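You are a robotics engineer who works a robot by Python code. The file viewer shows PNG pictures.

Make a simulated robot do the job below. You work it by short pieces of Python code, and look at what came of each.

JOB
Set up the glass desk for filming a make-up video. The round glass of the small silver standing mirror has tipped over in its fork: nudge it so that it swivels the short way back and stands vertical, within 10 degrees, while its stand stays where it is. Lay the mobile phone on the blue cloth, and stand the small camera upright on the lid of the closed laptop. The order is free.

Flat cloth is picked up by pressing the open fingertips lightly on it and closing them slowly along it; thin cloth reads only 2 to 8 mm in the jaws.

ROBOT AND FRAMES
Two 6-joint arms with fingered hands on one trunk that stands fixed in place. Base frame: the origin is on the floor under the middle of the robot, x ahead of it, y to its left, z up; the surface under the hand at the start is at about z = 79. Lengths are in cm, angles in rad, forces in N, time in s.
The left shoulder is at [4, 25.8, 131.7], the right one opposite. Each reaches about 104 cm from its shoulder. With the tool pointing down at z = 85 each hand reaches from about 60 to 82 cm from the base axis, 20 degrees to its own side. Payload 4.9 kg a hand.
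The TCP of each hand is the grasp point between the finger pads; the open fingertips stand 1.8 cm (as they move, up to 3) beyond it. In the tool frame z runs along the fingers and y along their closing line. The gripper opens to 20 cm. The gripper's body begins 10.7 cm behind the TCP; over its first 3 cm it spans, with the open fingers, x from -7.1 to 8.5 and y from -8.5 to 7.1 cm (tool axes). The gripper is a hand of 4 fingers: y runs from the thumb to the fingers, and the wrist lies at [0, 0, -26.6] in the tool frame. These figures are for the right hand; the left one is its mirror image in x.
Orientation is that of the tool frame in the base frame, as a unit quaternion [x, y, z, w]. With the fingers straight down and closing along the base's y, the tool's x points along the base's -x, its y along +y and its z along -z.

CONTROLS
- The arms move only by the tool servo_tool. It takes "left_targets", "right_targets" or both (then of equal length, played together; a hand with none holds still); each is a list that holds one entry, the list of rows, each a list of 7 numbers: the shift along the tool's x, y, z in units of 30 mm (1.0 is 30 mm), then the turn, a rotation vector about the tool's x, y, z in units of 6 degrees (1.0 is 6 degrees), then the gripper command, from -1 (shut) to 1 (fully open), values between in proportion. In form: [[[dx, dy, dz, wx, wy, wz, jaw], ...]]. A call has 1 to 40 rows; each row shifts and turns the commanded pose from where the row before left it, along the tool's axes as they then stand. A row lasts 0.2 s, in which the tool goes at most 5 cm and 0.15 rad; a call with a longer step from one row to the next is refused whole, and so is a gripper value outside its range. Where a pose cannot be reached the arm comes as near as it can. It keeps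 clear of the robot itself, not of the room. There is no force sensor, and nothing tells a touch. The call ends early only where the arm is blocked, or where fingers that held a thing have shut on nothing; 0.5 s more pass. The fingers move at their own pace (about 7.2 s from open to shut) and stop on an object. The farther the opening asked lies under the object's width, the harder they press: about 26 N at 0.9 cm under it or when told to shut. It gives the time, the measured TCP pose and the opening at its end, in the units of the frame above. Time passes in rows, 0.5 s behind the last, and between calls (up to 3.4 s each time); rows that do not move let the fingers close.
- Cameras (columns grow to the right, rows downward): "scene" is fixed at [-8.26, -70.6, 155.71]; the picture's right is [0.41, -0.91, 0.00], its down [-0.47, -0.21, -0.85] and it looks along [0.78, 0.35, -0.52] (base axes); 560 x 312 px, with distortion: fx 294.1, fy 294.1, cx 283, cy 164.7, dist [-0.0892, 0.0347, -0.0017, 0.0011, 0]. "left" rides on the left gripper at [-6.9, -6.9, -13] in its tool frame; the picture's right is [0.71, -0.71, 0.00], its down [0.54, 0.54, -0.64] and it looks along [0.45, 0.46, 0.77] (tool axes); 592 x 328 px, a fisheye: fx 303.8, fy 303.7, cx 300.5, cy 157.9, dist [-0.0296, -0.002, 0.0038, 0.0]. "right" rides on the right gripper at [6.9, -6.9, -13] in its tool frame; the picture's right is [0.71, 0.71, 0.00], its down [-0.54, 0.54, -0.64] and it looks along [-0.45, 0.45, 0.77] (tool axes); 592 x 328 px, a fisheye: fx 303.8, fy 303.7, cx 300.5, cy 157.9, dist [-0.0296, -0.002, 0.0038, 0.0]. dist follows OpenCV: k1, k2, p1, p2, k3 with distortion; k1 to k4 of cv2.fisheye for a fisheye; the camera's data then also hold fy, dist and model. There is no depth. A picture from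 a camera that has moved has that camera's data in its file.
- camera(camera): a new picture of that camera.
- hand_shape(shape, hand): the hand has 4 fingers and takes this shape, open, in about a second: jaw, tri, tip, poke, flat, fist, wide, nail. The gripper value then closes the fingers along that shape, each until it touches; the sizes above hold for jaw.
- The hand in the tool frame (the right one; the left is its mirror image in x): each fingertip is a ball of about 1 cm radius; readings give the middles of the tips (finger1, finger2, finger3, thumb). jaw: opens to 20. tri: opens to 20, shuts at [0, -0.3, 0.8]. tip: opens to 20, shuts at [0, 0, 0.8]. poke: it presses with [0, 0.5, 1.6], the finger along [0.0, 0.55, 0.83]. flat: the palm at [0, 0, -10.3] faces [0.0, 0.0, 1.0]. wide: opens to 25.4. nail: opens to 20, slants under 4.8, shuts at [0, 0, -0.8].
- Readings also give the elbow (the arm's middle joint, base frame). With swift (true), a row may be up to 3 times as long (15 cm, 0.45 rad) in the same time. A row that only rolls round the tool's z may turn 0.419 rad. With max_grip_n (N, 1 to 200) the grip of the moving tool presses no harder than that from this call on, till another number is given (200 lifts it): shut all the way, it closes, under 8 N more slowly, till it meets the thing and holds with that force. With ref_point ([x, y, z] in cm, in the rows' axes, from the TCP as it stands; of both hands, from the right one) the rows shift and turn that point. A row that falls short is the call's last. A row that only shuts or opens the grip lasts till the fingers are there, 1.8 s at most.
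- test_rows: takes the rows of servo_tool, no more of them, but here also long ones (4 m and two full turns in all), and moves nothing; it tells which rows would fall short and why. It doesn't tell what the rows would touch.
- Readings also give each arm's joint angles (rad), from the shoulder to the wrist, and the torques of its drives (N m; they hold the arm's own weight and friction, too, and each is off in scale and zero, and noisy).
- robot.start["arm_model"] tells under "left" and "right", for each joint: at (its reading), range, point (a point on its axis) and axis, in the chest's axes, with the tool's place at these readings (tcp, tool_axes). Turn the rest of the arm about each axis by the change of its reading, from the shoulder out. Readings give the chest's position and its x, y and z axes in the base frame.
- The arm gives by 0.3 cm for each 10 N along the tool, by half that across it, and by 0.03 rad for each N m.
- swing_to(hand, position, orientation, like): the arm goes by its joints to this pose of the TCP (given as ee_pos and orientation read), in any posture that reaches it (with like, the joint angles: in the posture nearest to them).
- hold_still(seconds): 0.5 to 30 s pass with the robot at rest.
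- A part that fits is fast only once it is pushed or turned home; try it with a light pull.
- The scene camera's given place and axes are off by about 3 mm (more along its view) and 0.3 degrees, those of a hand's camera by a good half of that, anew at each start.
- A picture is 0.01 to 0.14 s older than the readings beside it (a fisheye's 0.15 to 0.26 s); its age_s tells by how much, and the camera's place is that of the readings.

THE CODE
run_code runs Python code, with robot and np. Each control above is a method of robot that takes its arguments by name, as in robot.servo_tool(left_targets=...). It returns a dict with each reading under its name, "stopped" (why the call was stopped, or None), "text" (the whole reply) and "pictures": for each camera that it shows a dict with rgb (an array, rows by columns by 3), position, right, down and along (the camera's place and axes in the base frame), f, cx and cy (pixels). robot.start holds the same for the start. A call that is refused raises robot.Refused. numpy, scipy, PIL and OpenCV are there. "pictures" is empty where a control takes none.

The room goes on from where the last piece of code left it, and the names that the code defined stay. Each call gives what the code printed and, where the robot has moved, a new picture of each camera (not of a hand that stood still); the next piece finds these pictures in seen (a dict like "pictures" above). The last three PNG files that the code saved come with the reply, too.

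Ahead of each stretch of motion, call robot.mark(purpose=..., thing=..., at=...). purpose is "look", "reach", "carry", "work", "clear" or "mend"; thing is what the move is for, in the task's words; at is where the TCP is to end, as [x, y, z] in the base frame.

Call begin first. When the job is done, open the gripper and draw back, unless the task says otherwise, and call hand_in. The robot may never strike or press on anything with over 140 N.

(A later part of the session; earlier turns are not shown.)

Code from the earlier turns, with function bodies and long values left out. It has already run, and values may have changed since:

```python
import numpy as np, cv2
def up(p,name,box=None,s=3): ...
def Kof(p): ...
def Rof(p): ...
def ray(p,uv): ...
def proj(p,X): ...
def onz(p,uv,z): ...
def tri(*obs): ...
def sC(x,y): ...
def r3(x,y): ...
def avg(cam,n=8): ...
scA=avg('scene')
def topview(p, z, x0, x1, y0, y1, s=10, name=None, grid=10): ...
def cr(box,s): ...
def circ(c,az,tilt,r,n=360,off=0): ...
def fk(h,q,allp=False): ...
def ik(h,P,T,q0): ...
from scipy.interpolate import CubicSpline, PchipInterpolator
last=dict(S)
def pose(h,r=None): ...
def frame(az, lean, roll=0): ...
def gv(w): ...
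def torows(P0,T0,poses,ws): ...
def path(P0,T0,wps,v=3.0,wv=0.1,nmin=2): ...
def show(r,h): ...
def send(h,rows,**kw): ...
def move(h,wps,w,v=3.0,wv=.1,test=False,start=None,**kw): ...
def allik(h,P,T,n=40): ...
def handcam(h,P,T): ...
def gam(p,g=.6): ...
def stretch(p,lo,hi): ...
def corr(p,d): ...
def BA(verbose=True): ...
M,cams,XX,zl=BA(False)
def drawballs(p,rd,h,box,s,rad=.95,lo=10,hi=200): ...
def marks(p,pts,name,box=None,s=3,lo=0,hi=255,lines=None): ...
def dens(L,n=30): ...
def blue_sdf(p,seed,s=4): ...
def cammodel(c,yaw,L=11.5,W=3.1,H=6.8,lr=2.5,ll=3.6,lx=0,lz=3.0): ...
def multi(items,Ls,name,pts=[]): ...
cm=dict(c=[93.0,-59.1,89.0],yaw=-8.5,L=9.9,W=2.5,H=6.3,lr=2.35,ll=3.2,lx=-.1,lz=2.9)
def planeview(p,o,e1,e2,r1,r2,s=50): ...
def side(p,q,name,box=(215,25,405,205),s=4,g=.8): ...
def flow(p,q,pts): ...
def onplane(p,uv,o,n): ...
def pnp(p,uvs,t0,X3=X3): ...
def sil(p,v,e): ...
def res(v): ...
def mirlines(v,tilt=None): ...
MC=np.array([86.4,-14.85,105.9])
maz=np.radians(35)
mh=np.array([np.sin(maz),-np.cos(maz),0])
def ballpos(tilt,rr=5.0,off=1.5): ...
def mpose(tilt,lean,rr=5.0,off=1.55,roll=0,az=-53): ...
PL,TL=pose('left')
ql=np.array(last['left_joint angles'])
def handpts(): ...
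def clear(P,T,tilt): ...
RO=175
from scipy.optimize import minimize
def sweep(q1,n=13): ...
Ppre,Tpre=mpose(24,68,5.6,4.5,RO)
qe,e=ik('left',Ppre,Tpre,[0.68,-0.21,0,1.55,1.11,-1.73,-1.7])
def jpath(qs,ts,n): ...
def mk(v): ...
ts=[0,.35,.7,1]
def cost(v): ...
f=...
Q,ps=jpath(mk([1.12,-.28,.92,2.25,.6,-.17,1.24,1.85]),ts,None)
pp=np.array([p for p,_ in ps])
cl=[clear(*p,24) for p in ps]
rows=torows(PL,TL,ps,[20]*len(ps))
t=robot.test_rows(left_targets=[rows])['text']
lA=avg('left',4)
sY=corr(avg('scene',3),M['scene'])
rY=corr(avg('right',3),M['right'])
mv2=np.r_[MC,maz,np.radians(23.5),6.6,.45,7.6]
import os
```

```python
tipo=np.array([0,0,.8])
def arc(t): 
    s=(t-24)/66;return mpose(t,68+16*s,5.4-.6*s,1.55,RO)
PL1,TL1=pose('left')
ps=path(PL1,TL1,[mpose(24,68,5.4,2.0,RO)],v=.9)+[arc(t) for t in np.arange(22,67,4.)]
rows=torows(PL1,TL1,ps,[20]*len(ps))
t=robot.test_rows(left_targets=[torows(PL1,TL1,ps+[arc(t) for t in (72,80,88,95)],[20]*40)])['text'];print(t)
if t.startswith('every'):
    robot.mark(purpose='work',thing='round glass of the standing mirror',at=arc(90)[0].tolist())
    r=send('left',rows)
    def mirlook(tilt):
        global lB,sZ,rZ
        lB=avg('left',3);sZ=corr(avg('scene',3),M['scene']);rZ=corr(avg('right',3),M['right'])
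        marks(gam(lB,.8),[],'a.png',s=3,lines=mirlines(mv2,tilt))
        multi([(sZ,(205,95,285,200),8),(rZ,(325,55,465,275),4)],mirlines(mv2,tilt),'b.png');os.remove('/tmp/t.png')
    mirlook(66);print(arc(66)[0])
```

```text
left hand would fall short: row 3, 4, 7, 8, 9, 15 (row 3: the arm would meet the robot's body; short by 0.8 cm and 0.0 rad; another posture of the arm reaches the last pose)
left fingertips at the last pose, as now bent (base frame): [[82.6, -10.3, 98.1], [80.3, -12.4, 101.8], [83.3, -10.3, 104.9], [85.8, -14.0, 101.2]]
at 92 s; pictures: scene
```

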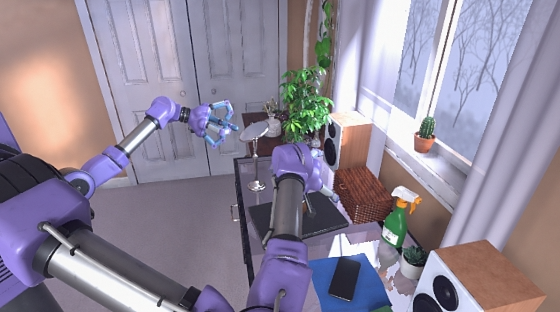

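```python
def mirlook(tilt):
    global lB,sZ,rZ
    lB=avg('left',3);sZ=corr(avg('scene',3),M['scene']);rZ=corr(avg('right',3),M['right'])
    marks(gam(lB,.8),[],'a.png',s=3,lines=mirlines(mv2,tilt))
    multi([(sZ,(205,95,285,200),8),(rZ,(325,55,465,275),4)],mirlines(mv2,tilt),'b.png');os.remove('/tmp/t.png')
def arc(t): 
    s=(t-24)/66;return mpose(t,69+15*s,5.4-.6*s,1.55,RO,-60+2*s)
ps=path(PL1,TL1,[mpose(24,69,5.4,2.0,RO,-60)],v=.9,wv=.05)+[arc(t) for t in np.arange(22,67,4.)]
print([round(clear(*arc(t),t),2) for t in (24,50,70,90)],[ik('left',*arc(t),qe)[0] for t in(24,60,90)])
rows=torows(PL1,TL1,ps,[20]*len(ps))
t=robot.test_rows(left_targets=[torows(PL1,TL1,ps+[arc(t) for t in (72,80,88,95)],[20]*40)])['text'];print(t)
if t.startswith('every'):
    robot.mark(purpose='work',thing='round glass of the standing mirror',at=arc(90)[0].tolist())
    r=send('left',rows)
    mirlook(66);print(arc(66)[0])
```

```text
[np.float64(1.32), np.float64(1.76), np.float64(1.98), np.float64(2.03)] [array([ 0.77, -0.24,  0.  ,  1.06,  1.18, -1.3 , -2.16]), array([ 0.74, -0.23,  0.  ,  0.93,  1.33, -1.11, -2.44]), array([ 0.79, -0.24,  0.  ,  0.73,  1.55, -0.98, -2.75])]
every row is in reach
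left fingertips at the last pose, as now bent (base frame): [[82.9, -10.0, 98.2], [80.5, -11.9, 101.8], [83.7, -10.1, 104.9], [85.8, -14.0, 101.2]]
left t 96.3 stop None pos [84.08, -11.38, 102.15] q [0.689, -0.353, 0.538, 0.334] w 0.01
  tips [[-3.38, -0.02, -3.8], [-0.01, 3.41, -3.8], [3.41, -0.03, -3.95], [0.0, -0.11, 0.81]] 
  joints [0.75, -0.232, 0.0, 0.892, 1.374, -1.082, -2.503] tq [28.47, -6.45, -0.31, 13.81, 1.12, 1.09, -0.09]
  tipsW [[81.59, -7.75, 99.6], [79.27, -9.99, 103.17], [82.7, -8.48, 106.26], [84.58, -12.0, 101.98]]
[ 84.01 -11.35 102.1 ]
at 96 s; pictures: scene, left, a.png, b.png
```

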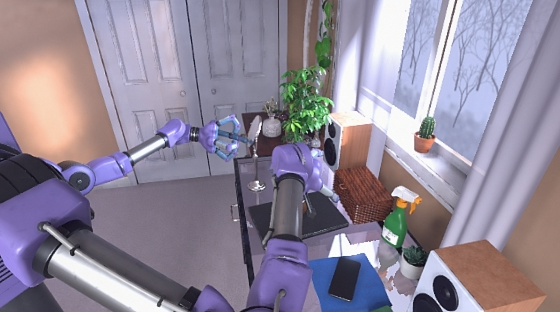

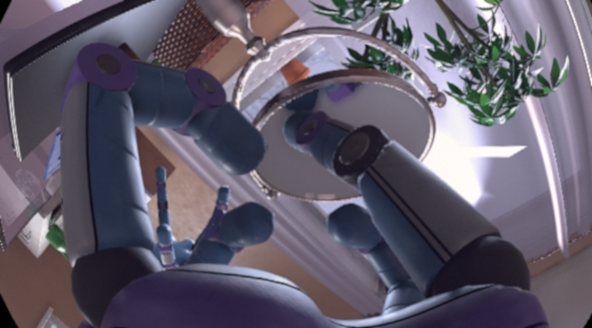

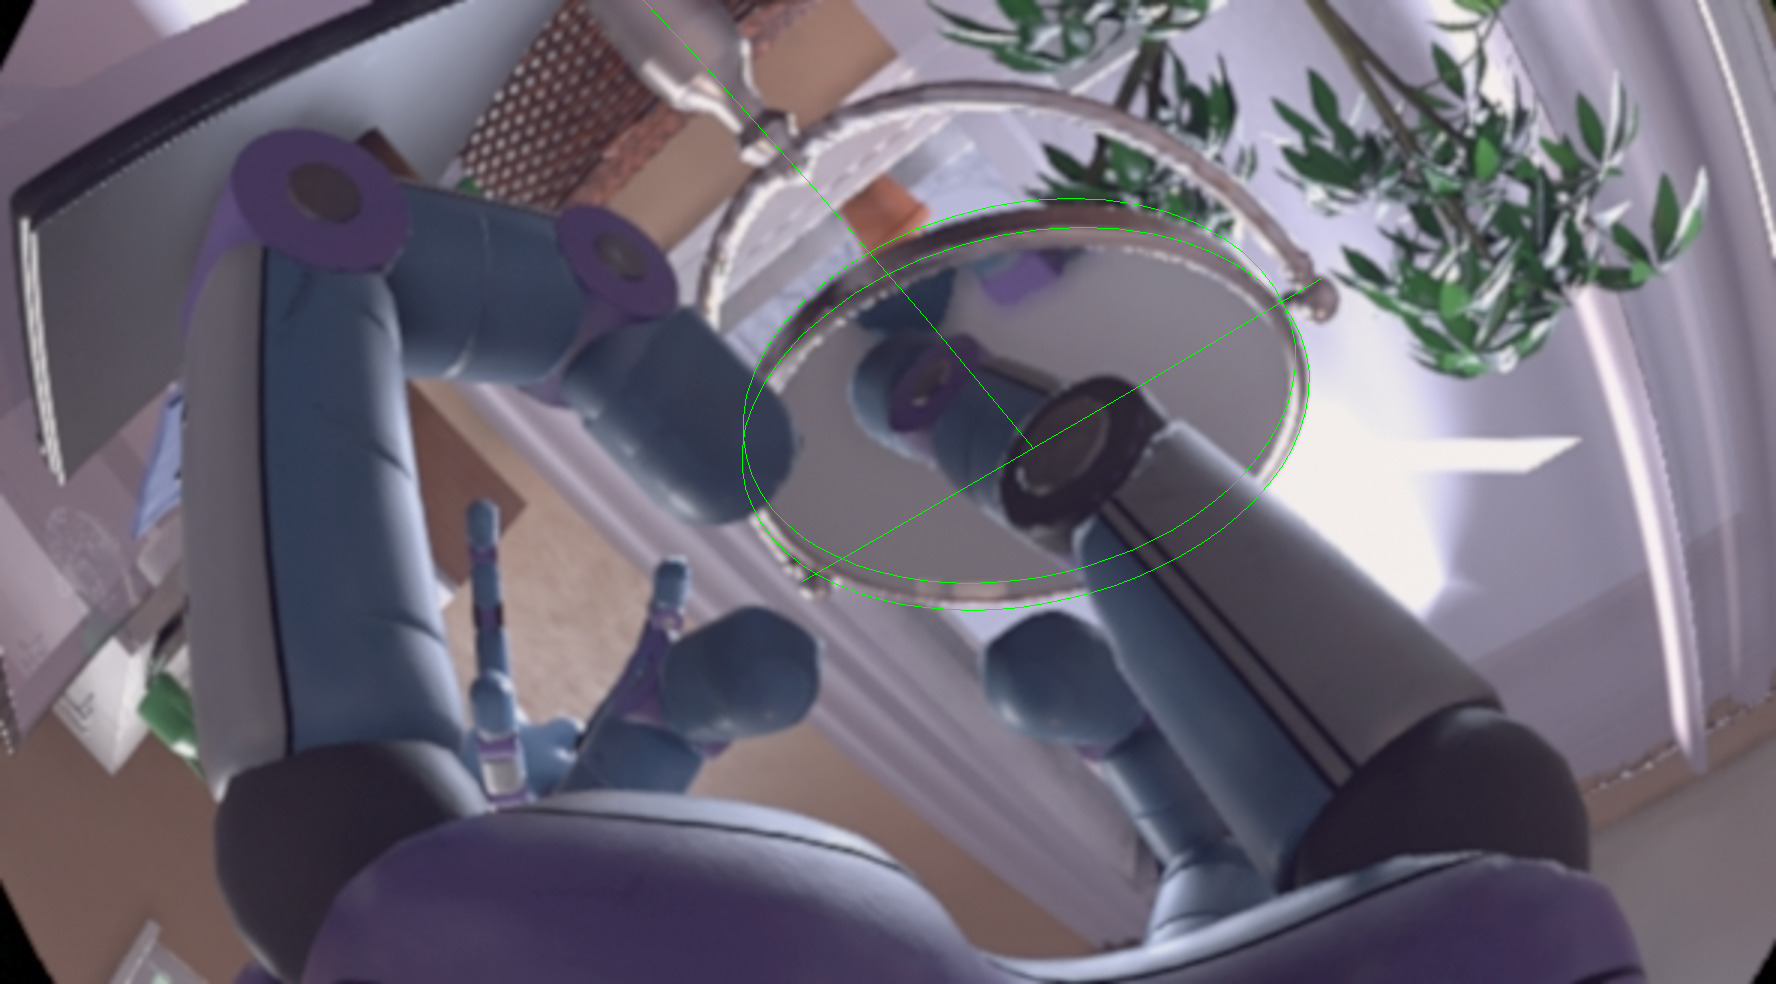

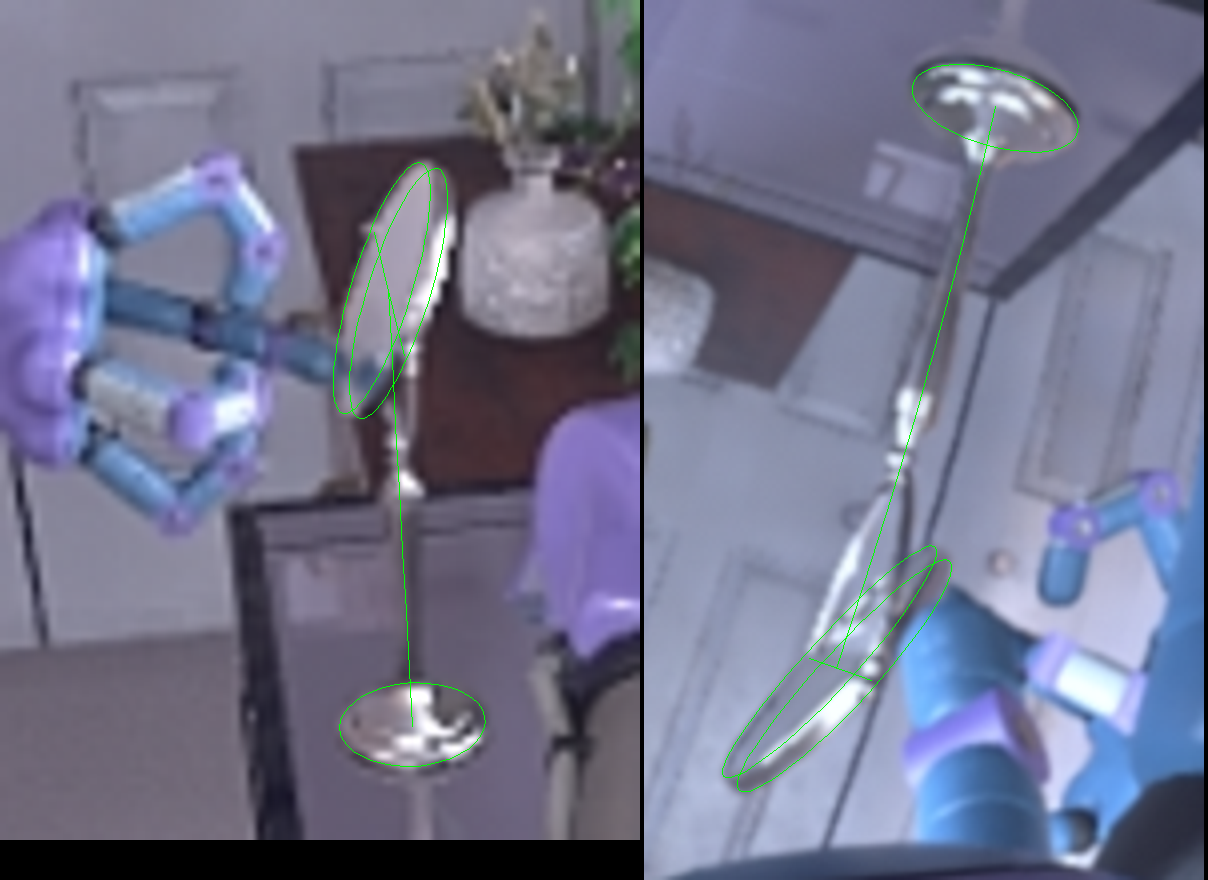

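```python
ps=[arc(t) for t in (68,71,74.5,78,81.5,85,87.5,89.5,91)]
r=send('left',torows(*arc(66),ps,[20]*len(ps)))
mirlook(90);print(arc(91)[0])
```

```text
left t 98.4 stop None pos [84.97, -13.01, 101.3] q [0.663, -0.332, 0.572, 0.352] w 0.01
  tips [[-3.38, -0.02, -3.8], [-0.01, 3.41, -3.8], [3.41, -0.03, -3.95], [0.0, -0.11, 0.81]] 
  joints [0.794, -0.239, 0.0, 0.724, 1.564, -0.976, -2.756] tq [29.08, -6.38, -0.57, 13.54, 1.27, 0.85, -0.01]
  tipsW [[82.57, -9.66, 98.32], [80.1, -11.61, 101.96], [83.35, -9.78, 105.07], [85.49, -13.64, 101.21]]
[ 85.14 -12.97 101.16]
at 98 s; pictures: scene, left, a.png, b.png
```

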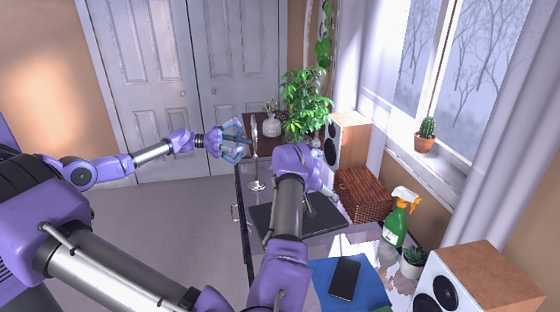

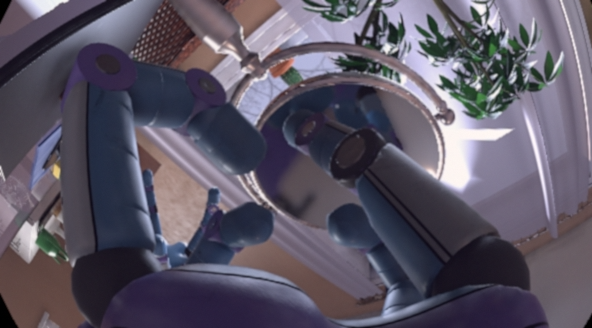

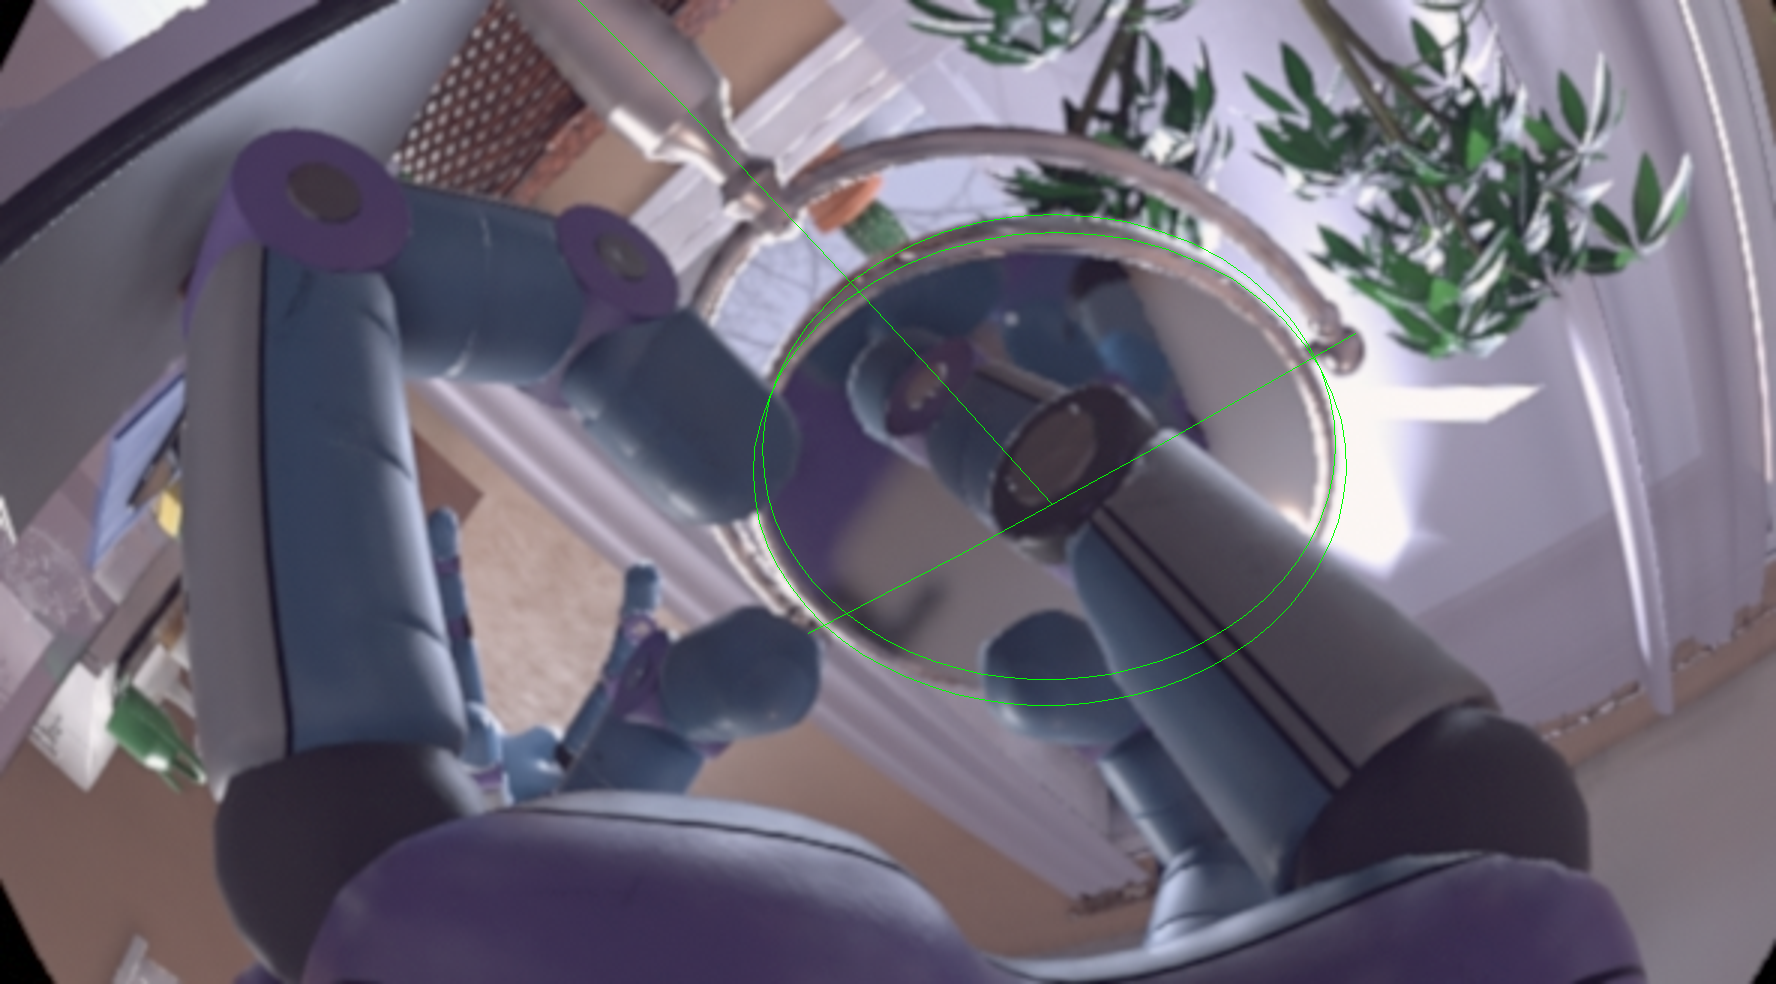

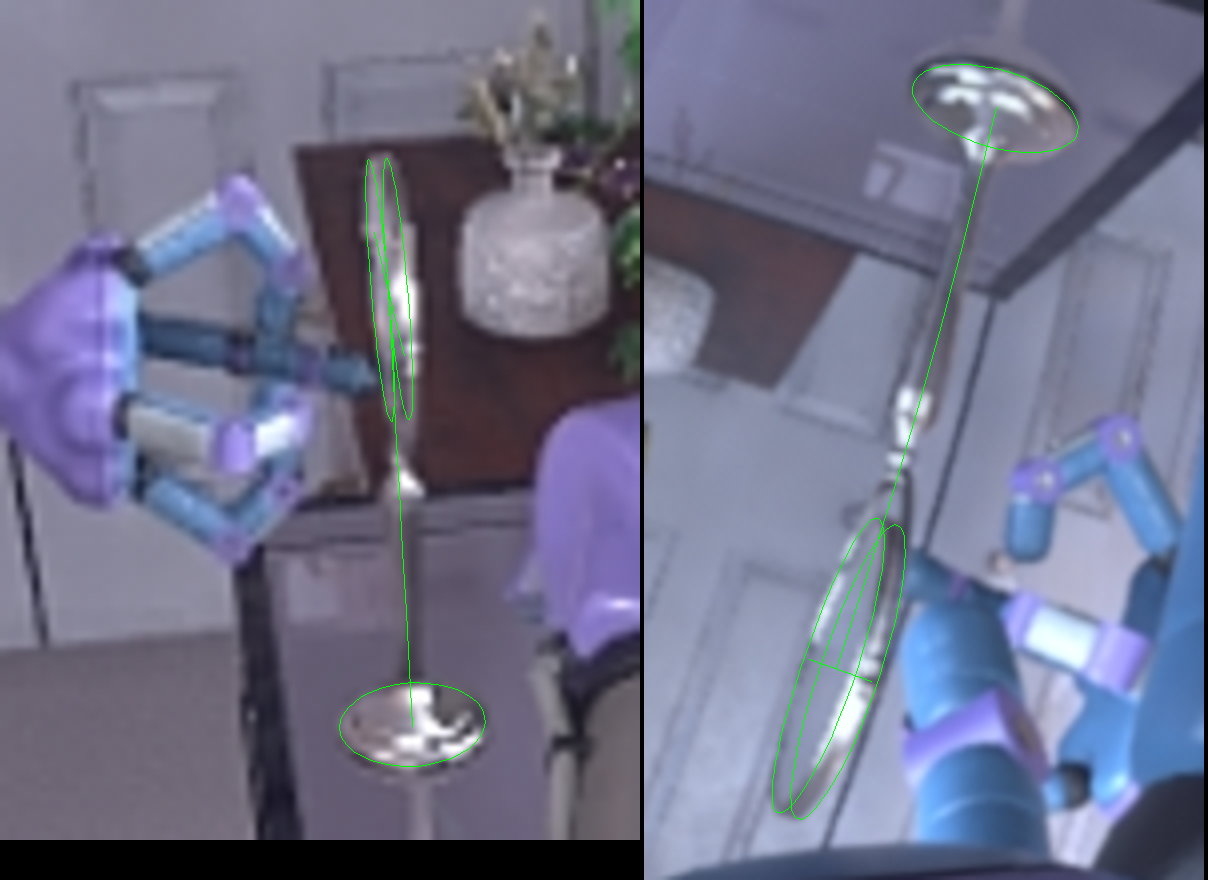

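```python
P0,T0=pose('left');Pb=P0-16*mh+[-1,0,3]
wps=[(P0-4*mh,T0),(Pb,T0)]
ps=path(P0,T0,wps,2.2);rows=torows(P0,T0,ps,[20]*len(ps))
t=robot.test_rows(left_targets=[rows])['text'];print(t)
if t.startswith('every'):
    robot.mark(purpose='clear',thing='round glass of the standing mirror',at=Pb.tolist())
    r=send('left',rows)
    mirlook(90)
```

```text
every row is in reach
left fingertips at the last pose, as now bent (base frame): [[72.5, 3.4, 101.3], [70.0, 1.4, 104.9], [73.3, 3.2, 108.0], [75.4, -0.6, 104.2]]
left t 100.8 stop None pos [75.06, 0.08, 104.42] q [0.664, -0.332, 0.571, 0.351] w 0.01
  tips [[-3.38, -0.02, -3.8], [-0.01, 3.41, -3.8], [3.41, -0.03, -3.95], [0.04, 0.02, 0.89]] 
  joints [0.412, -0.075, 0.0, 1.445, 1.56, -1.253, -2.318] tq [22.41, -2.31, -0.76, 12.14, 1.36, 1.24, -0.13]
  tipsW [[72.65, 3.44, 101.46], [70.19, 1.47, 105.09], [73.45, 3.3, 108.2], [75.52, -0.68, 104.37]]
at 101 s; pictures: scene, left, a.png, b.png
```

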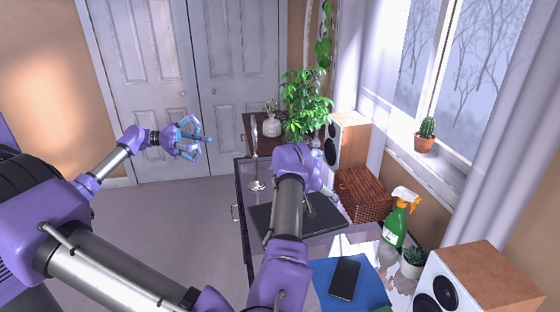

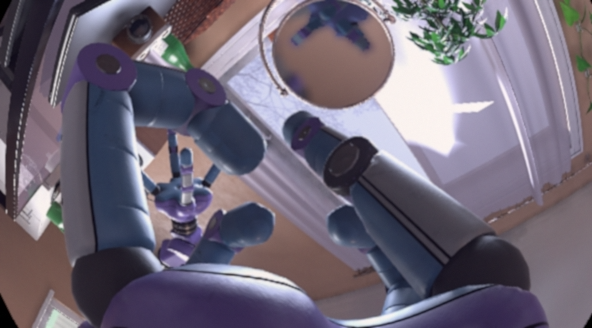

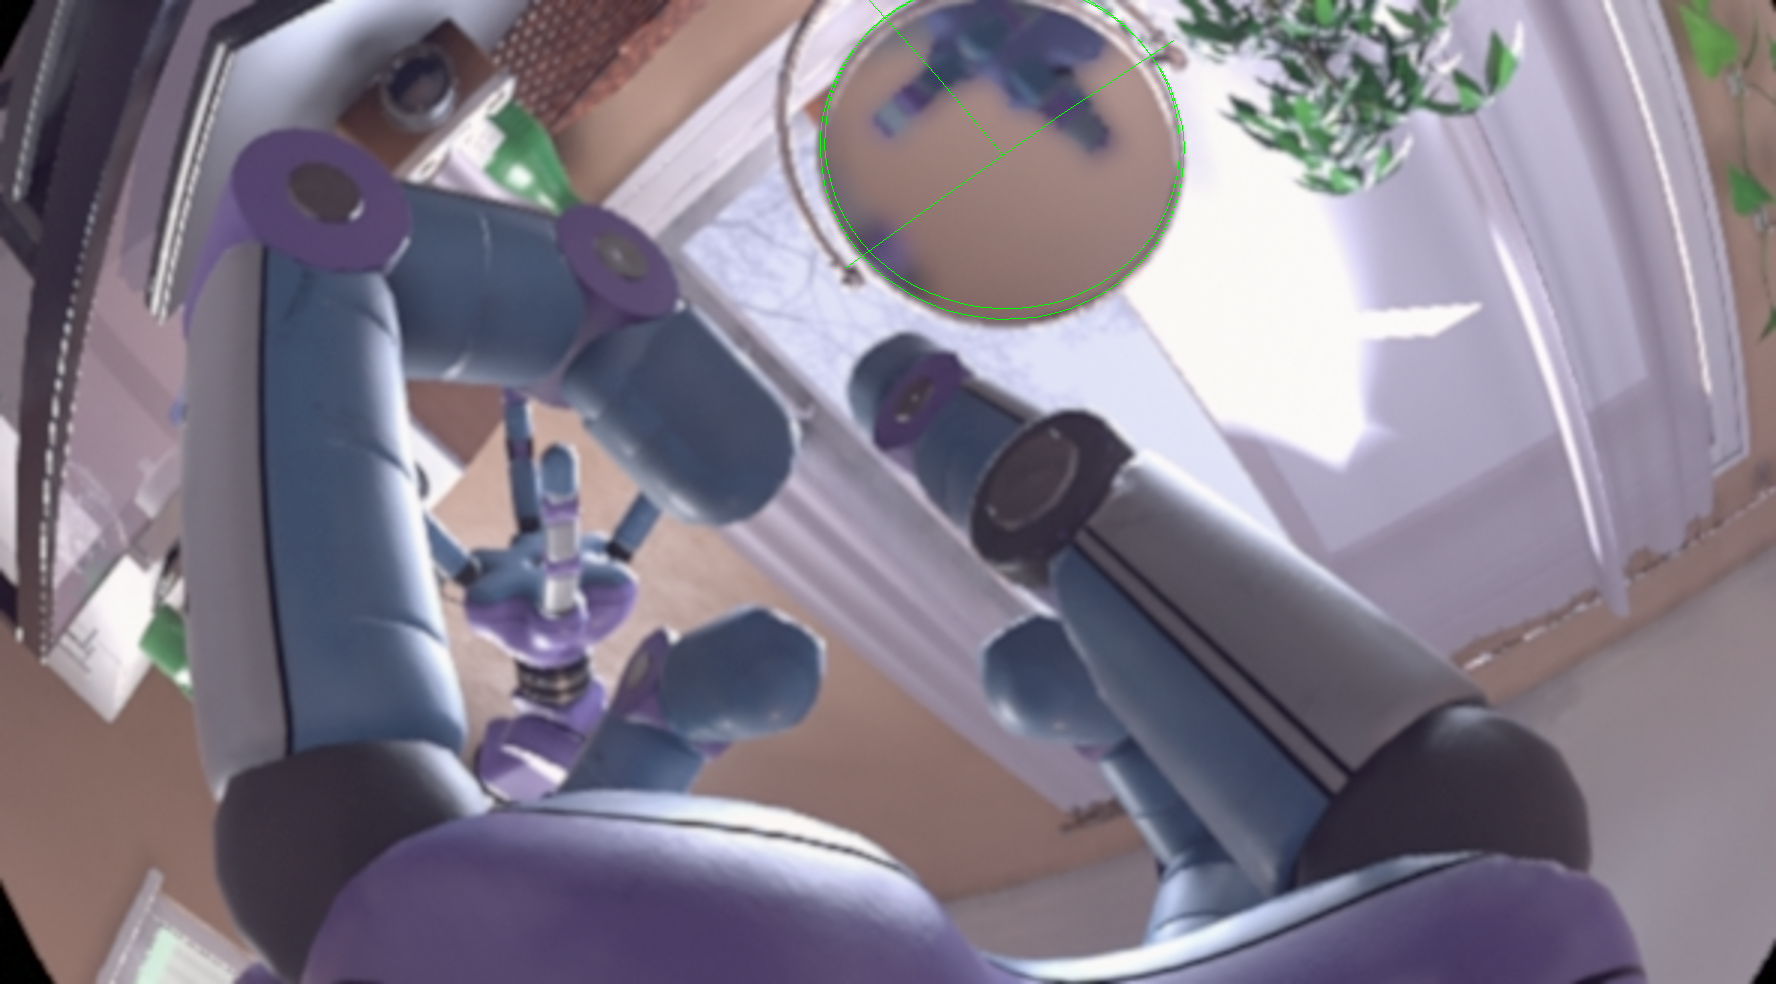

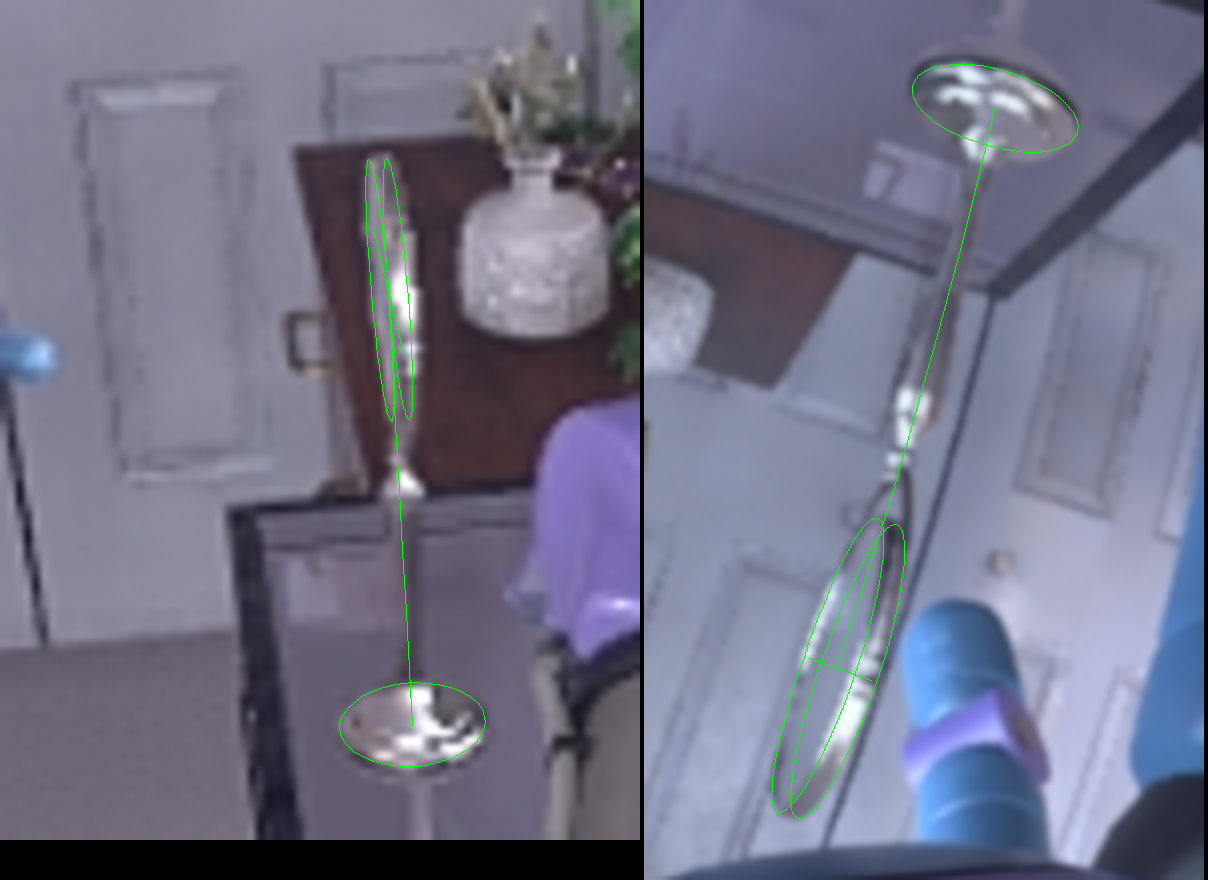

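```python
r=robot.hand_shape(shape='jaw',hand='left');last.update(r);show(r,'left')
sF=corr(avg('scene',3),M['scene']);lF=avg('left',3);rF2=corr(avg('right',3),M['right'])
cm3=dict(cm);cm3['c']=[73.55,-40.2,81.2];cm3['yaw']=-10
multi([(gam(lF,.8),(90,0,200,80),7),(gam(rF2,.8),(290,0,400,60),7)],cammodel(**cm3),'a.png');os.remove('/tmp/t.png')
side(scA,sF,'b.png',box=(220,90,450,312),s=4,g=1)
```

```text
left t 101.7 stop None pos [75.09, 0.06, 104.42] q [0.664, -0.332, 0.571, 0.351] w 18.96
  tips [[-10.79, -0.08, 0.78], [0.01, 10.8, 0.86], [10.74, 0.01, 0.88], [0.06, -10.78, 0.91]] 
  joints [0.414, -0.073, 0.0, 1.442, 1.564, -1.253, -2.32] tq [22.34, -2.65, -0.56, 13.15, 1.14, 1.35, -0.14]
  tipsW [[74.19, -0.12, 93.64], [66.46, -6.43, 105.28], [76.92, -1.12, 114.97], [84.65, 5.04, 103.45]]
at 102 s; pictures: scene, left, a.png, b.png
```

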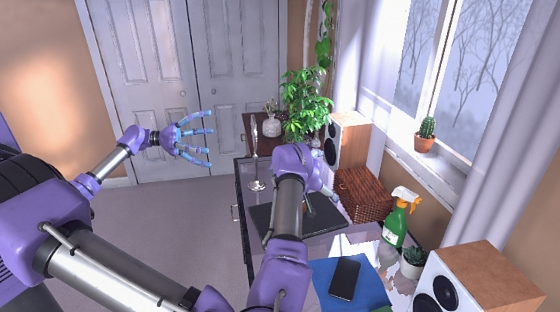

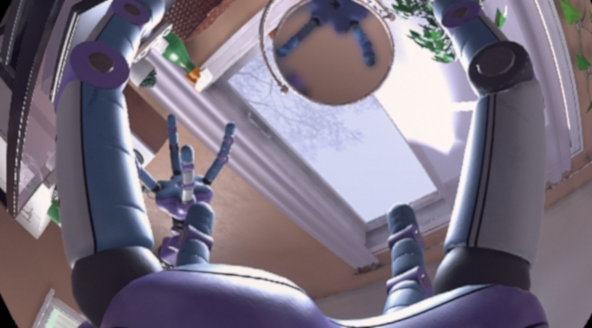

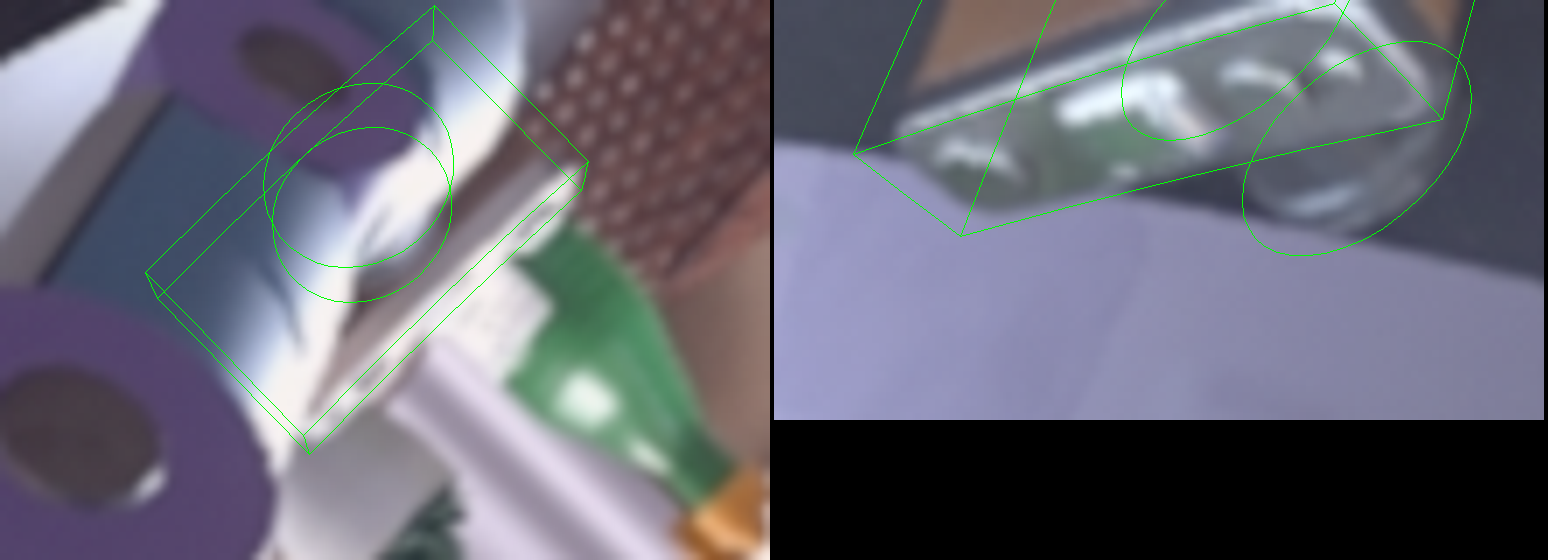

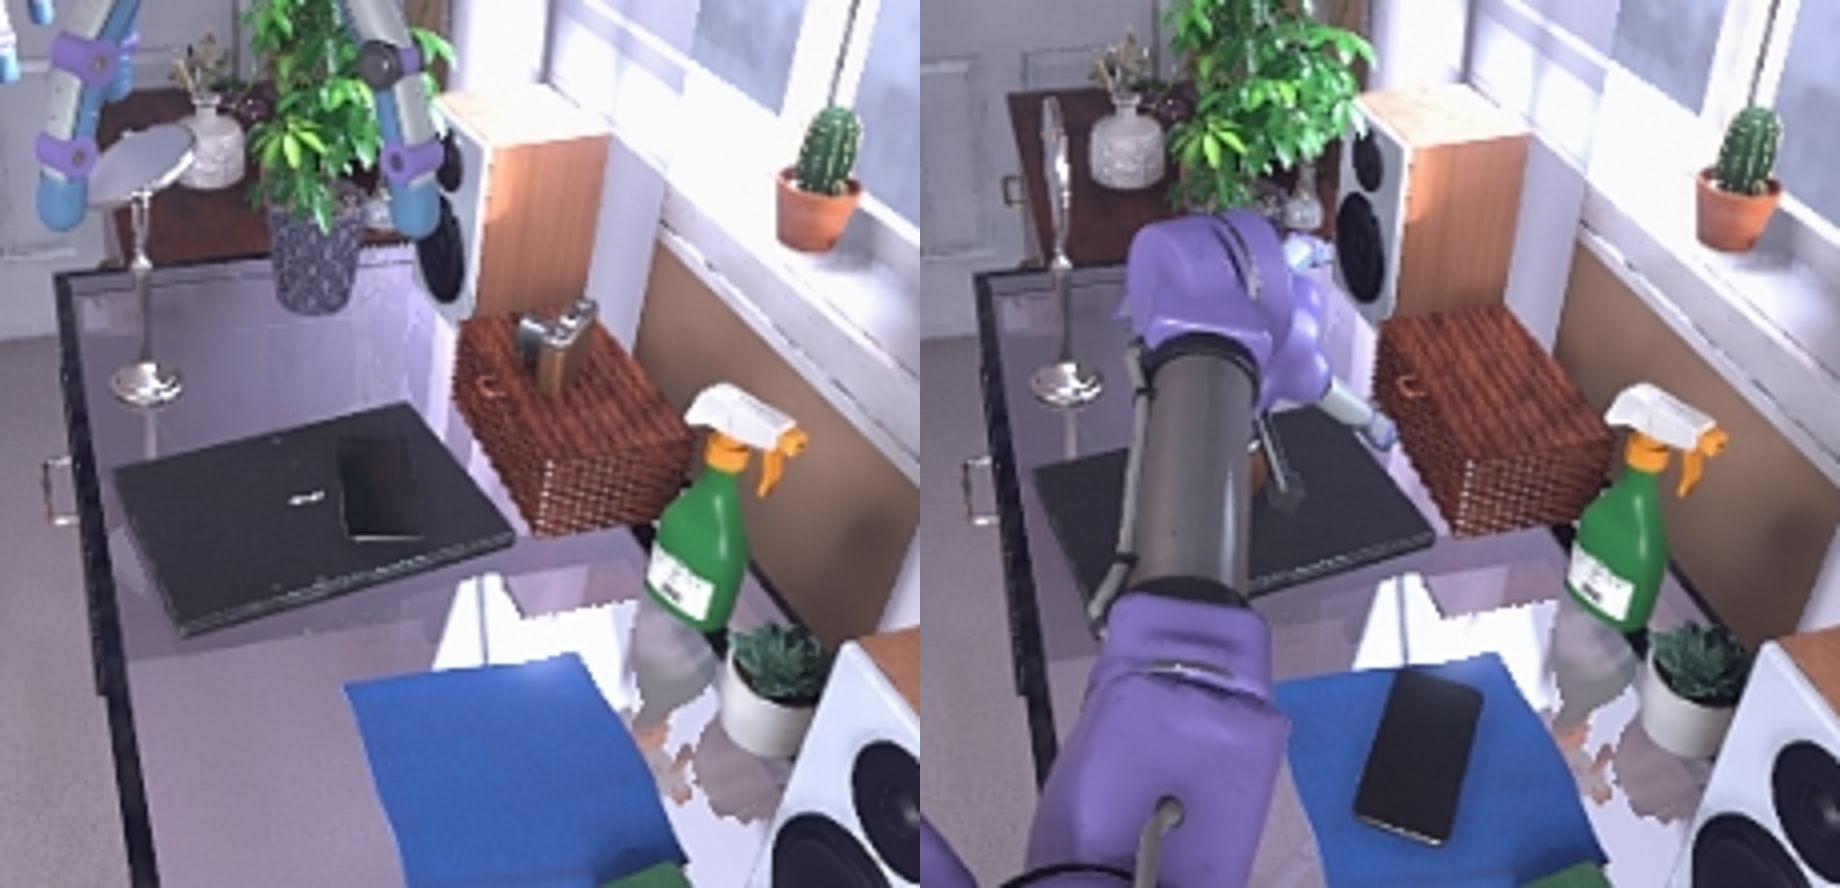

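Request:
hand_in()

```text
Handed in.
```

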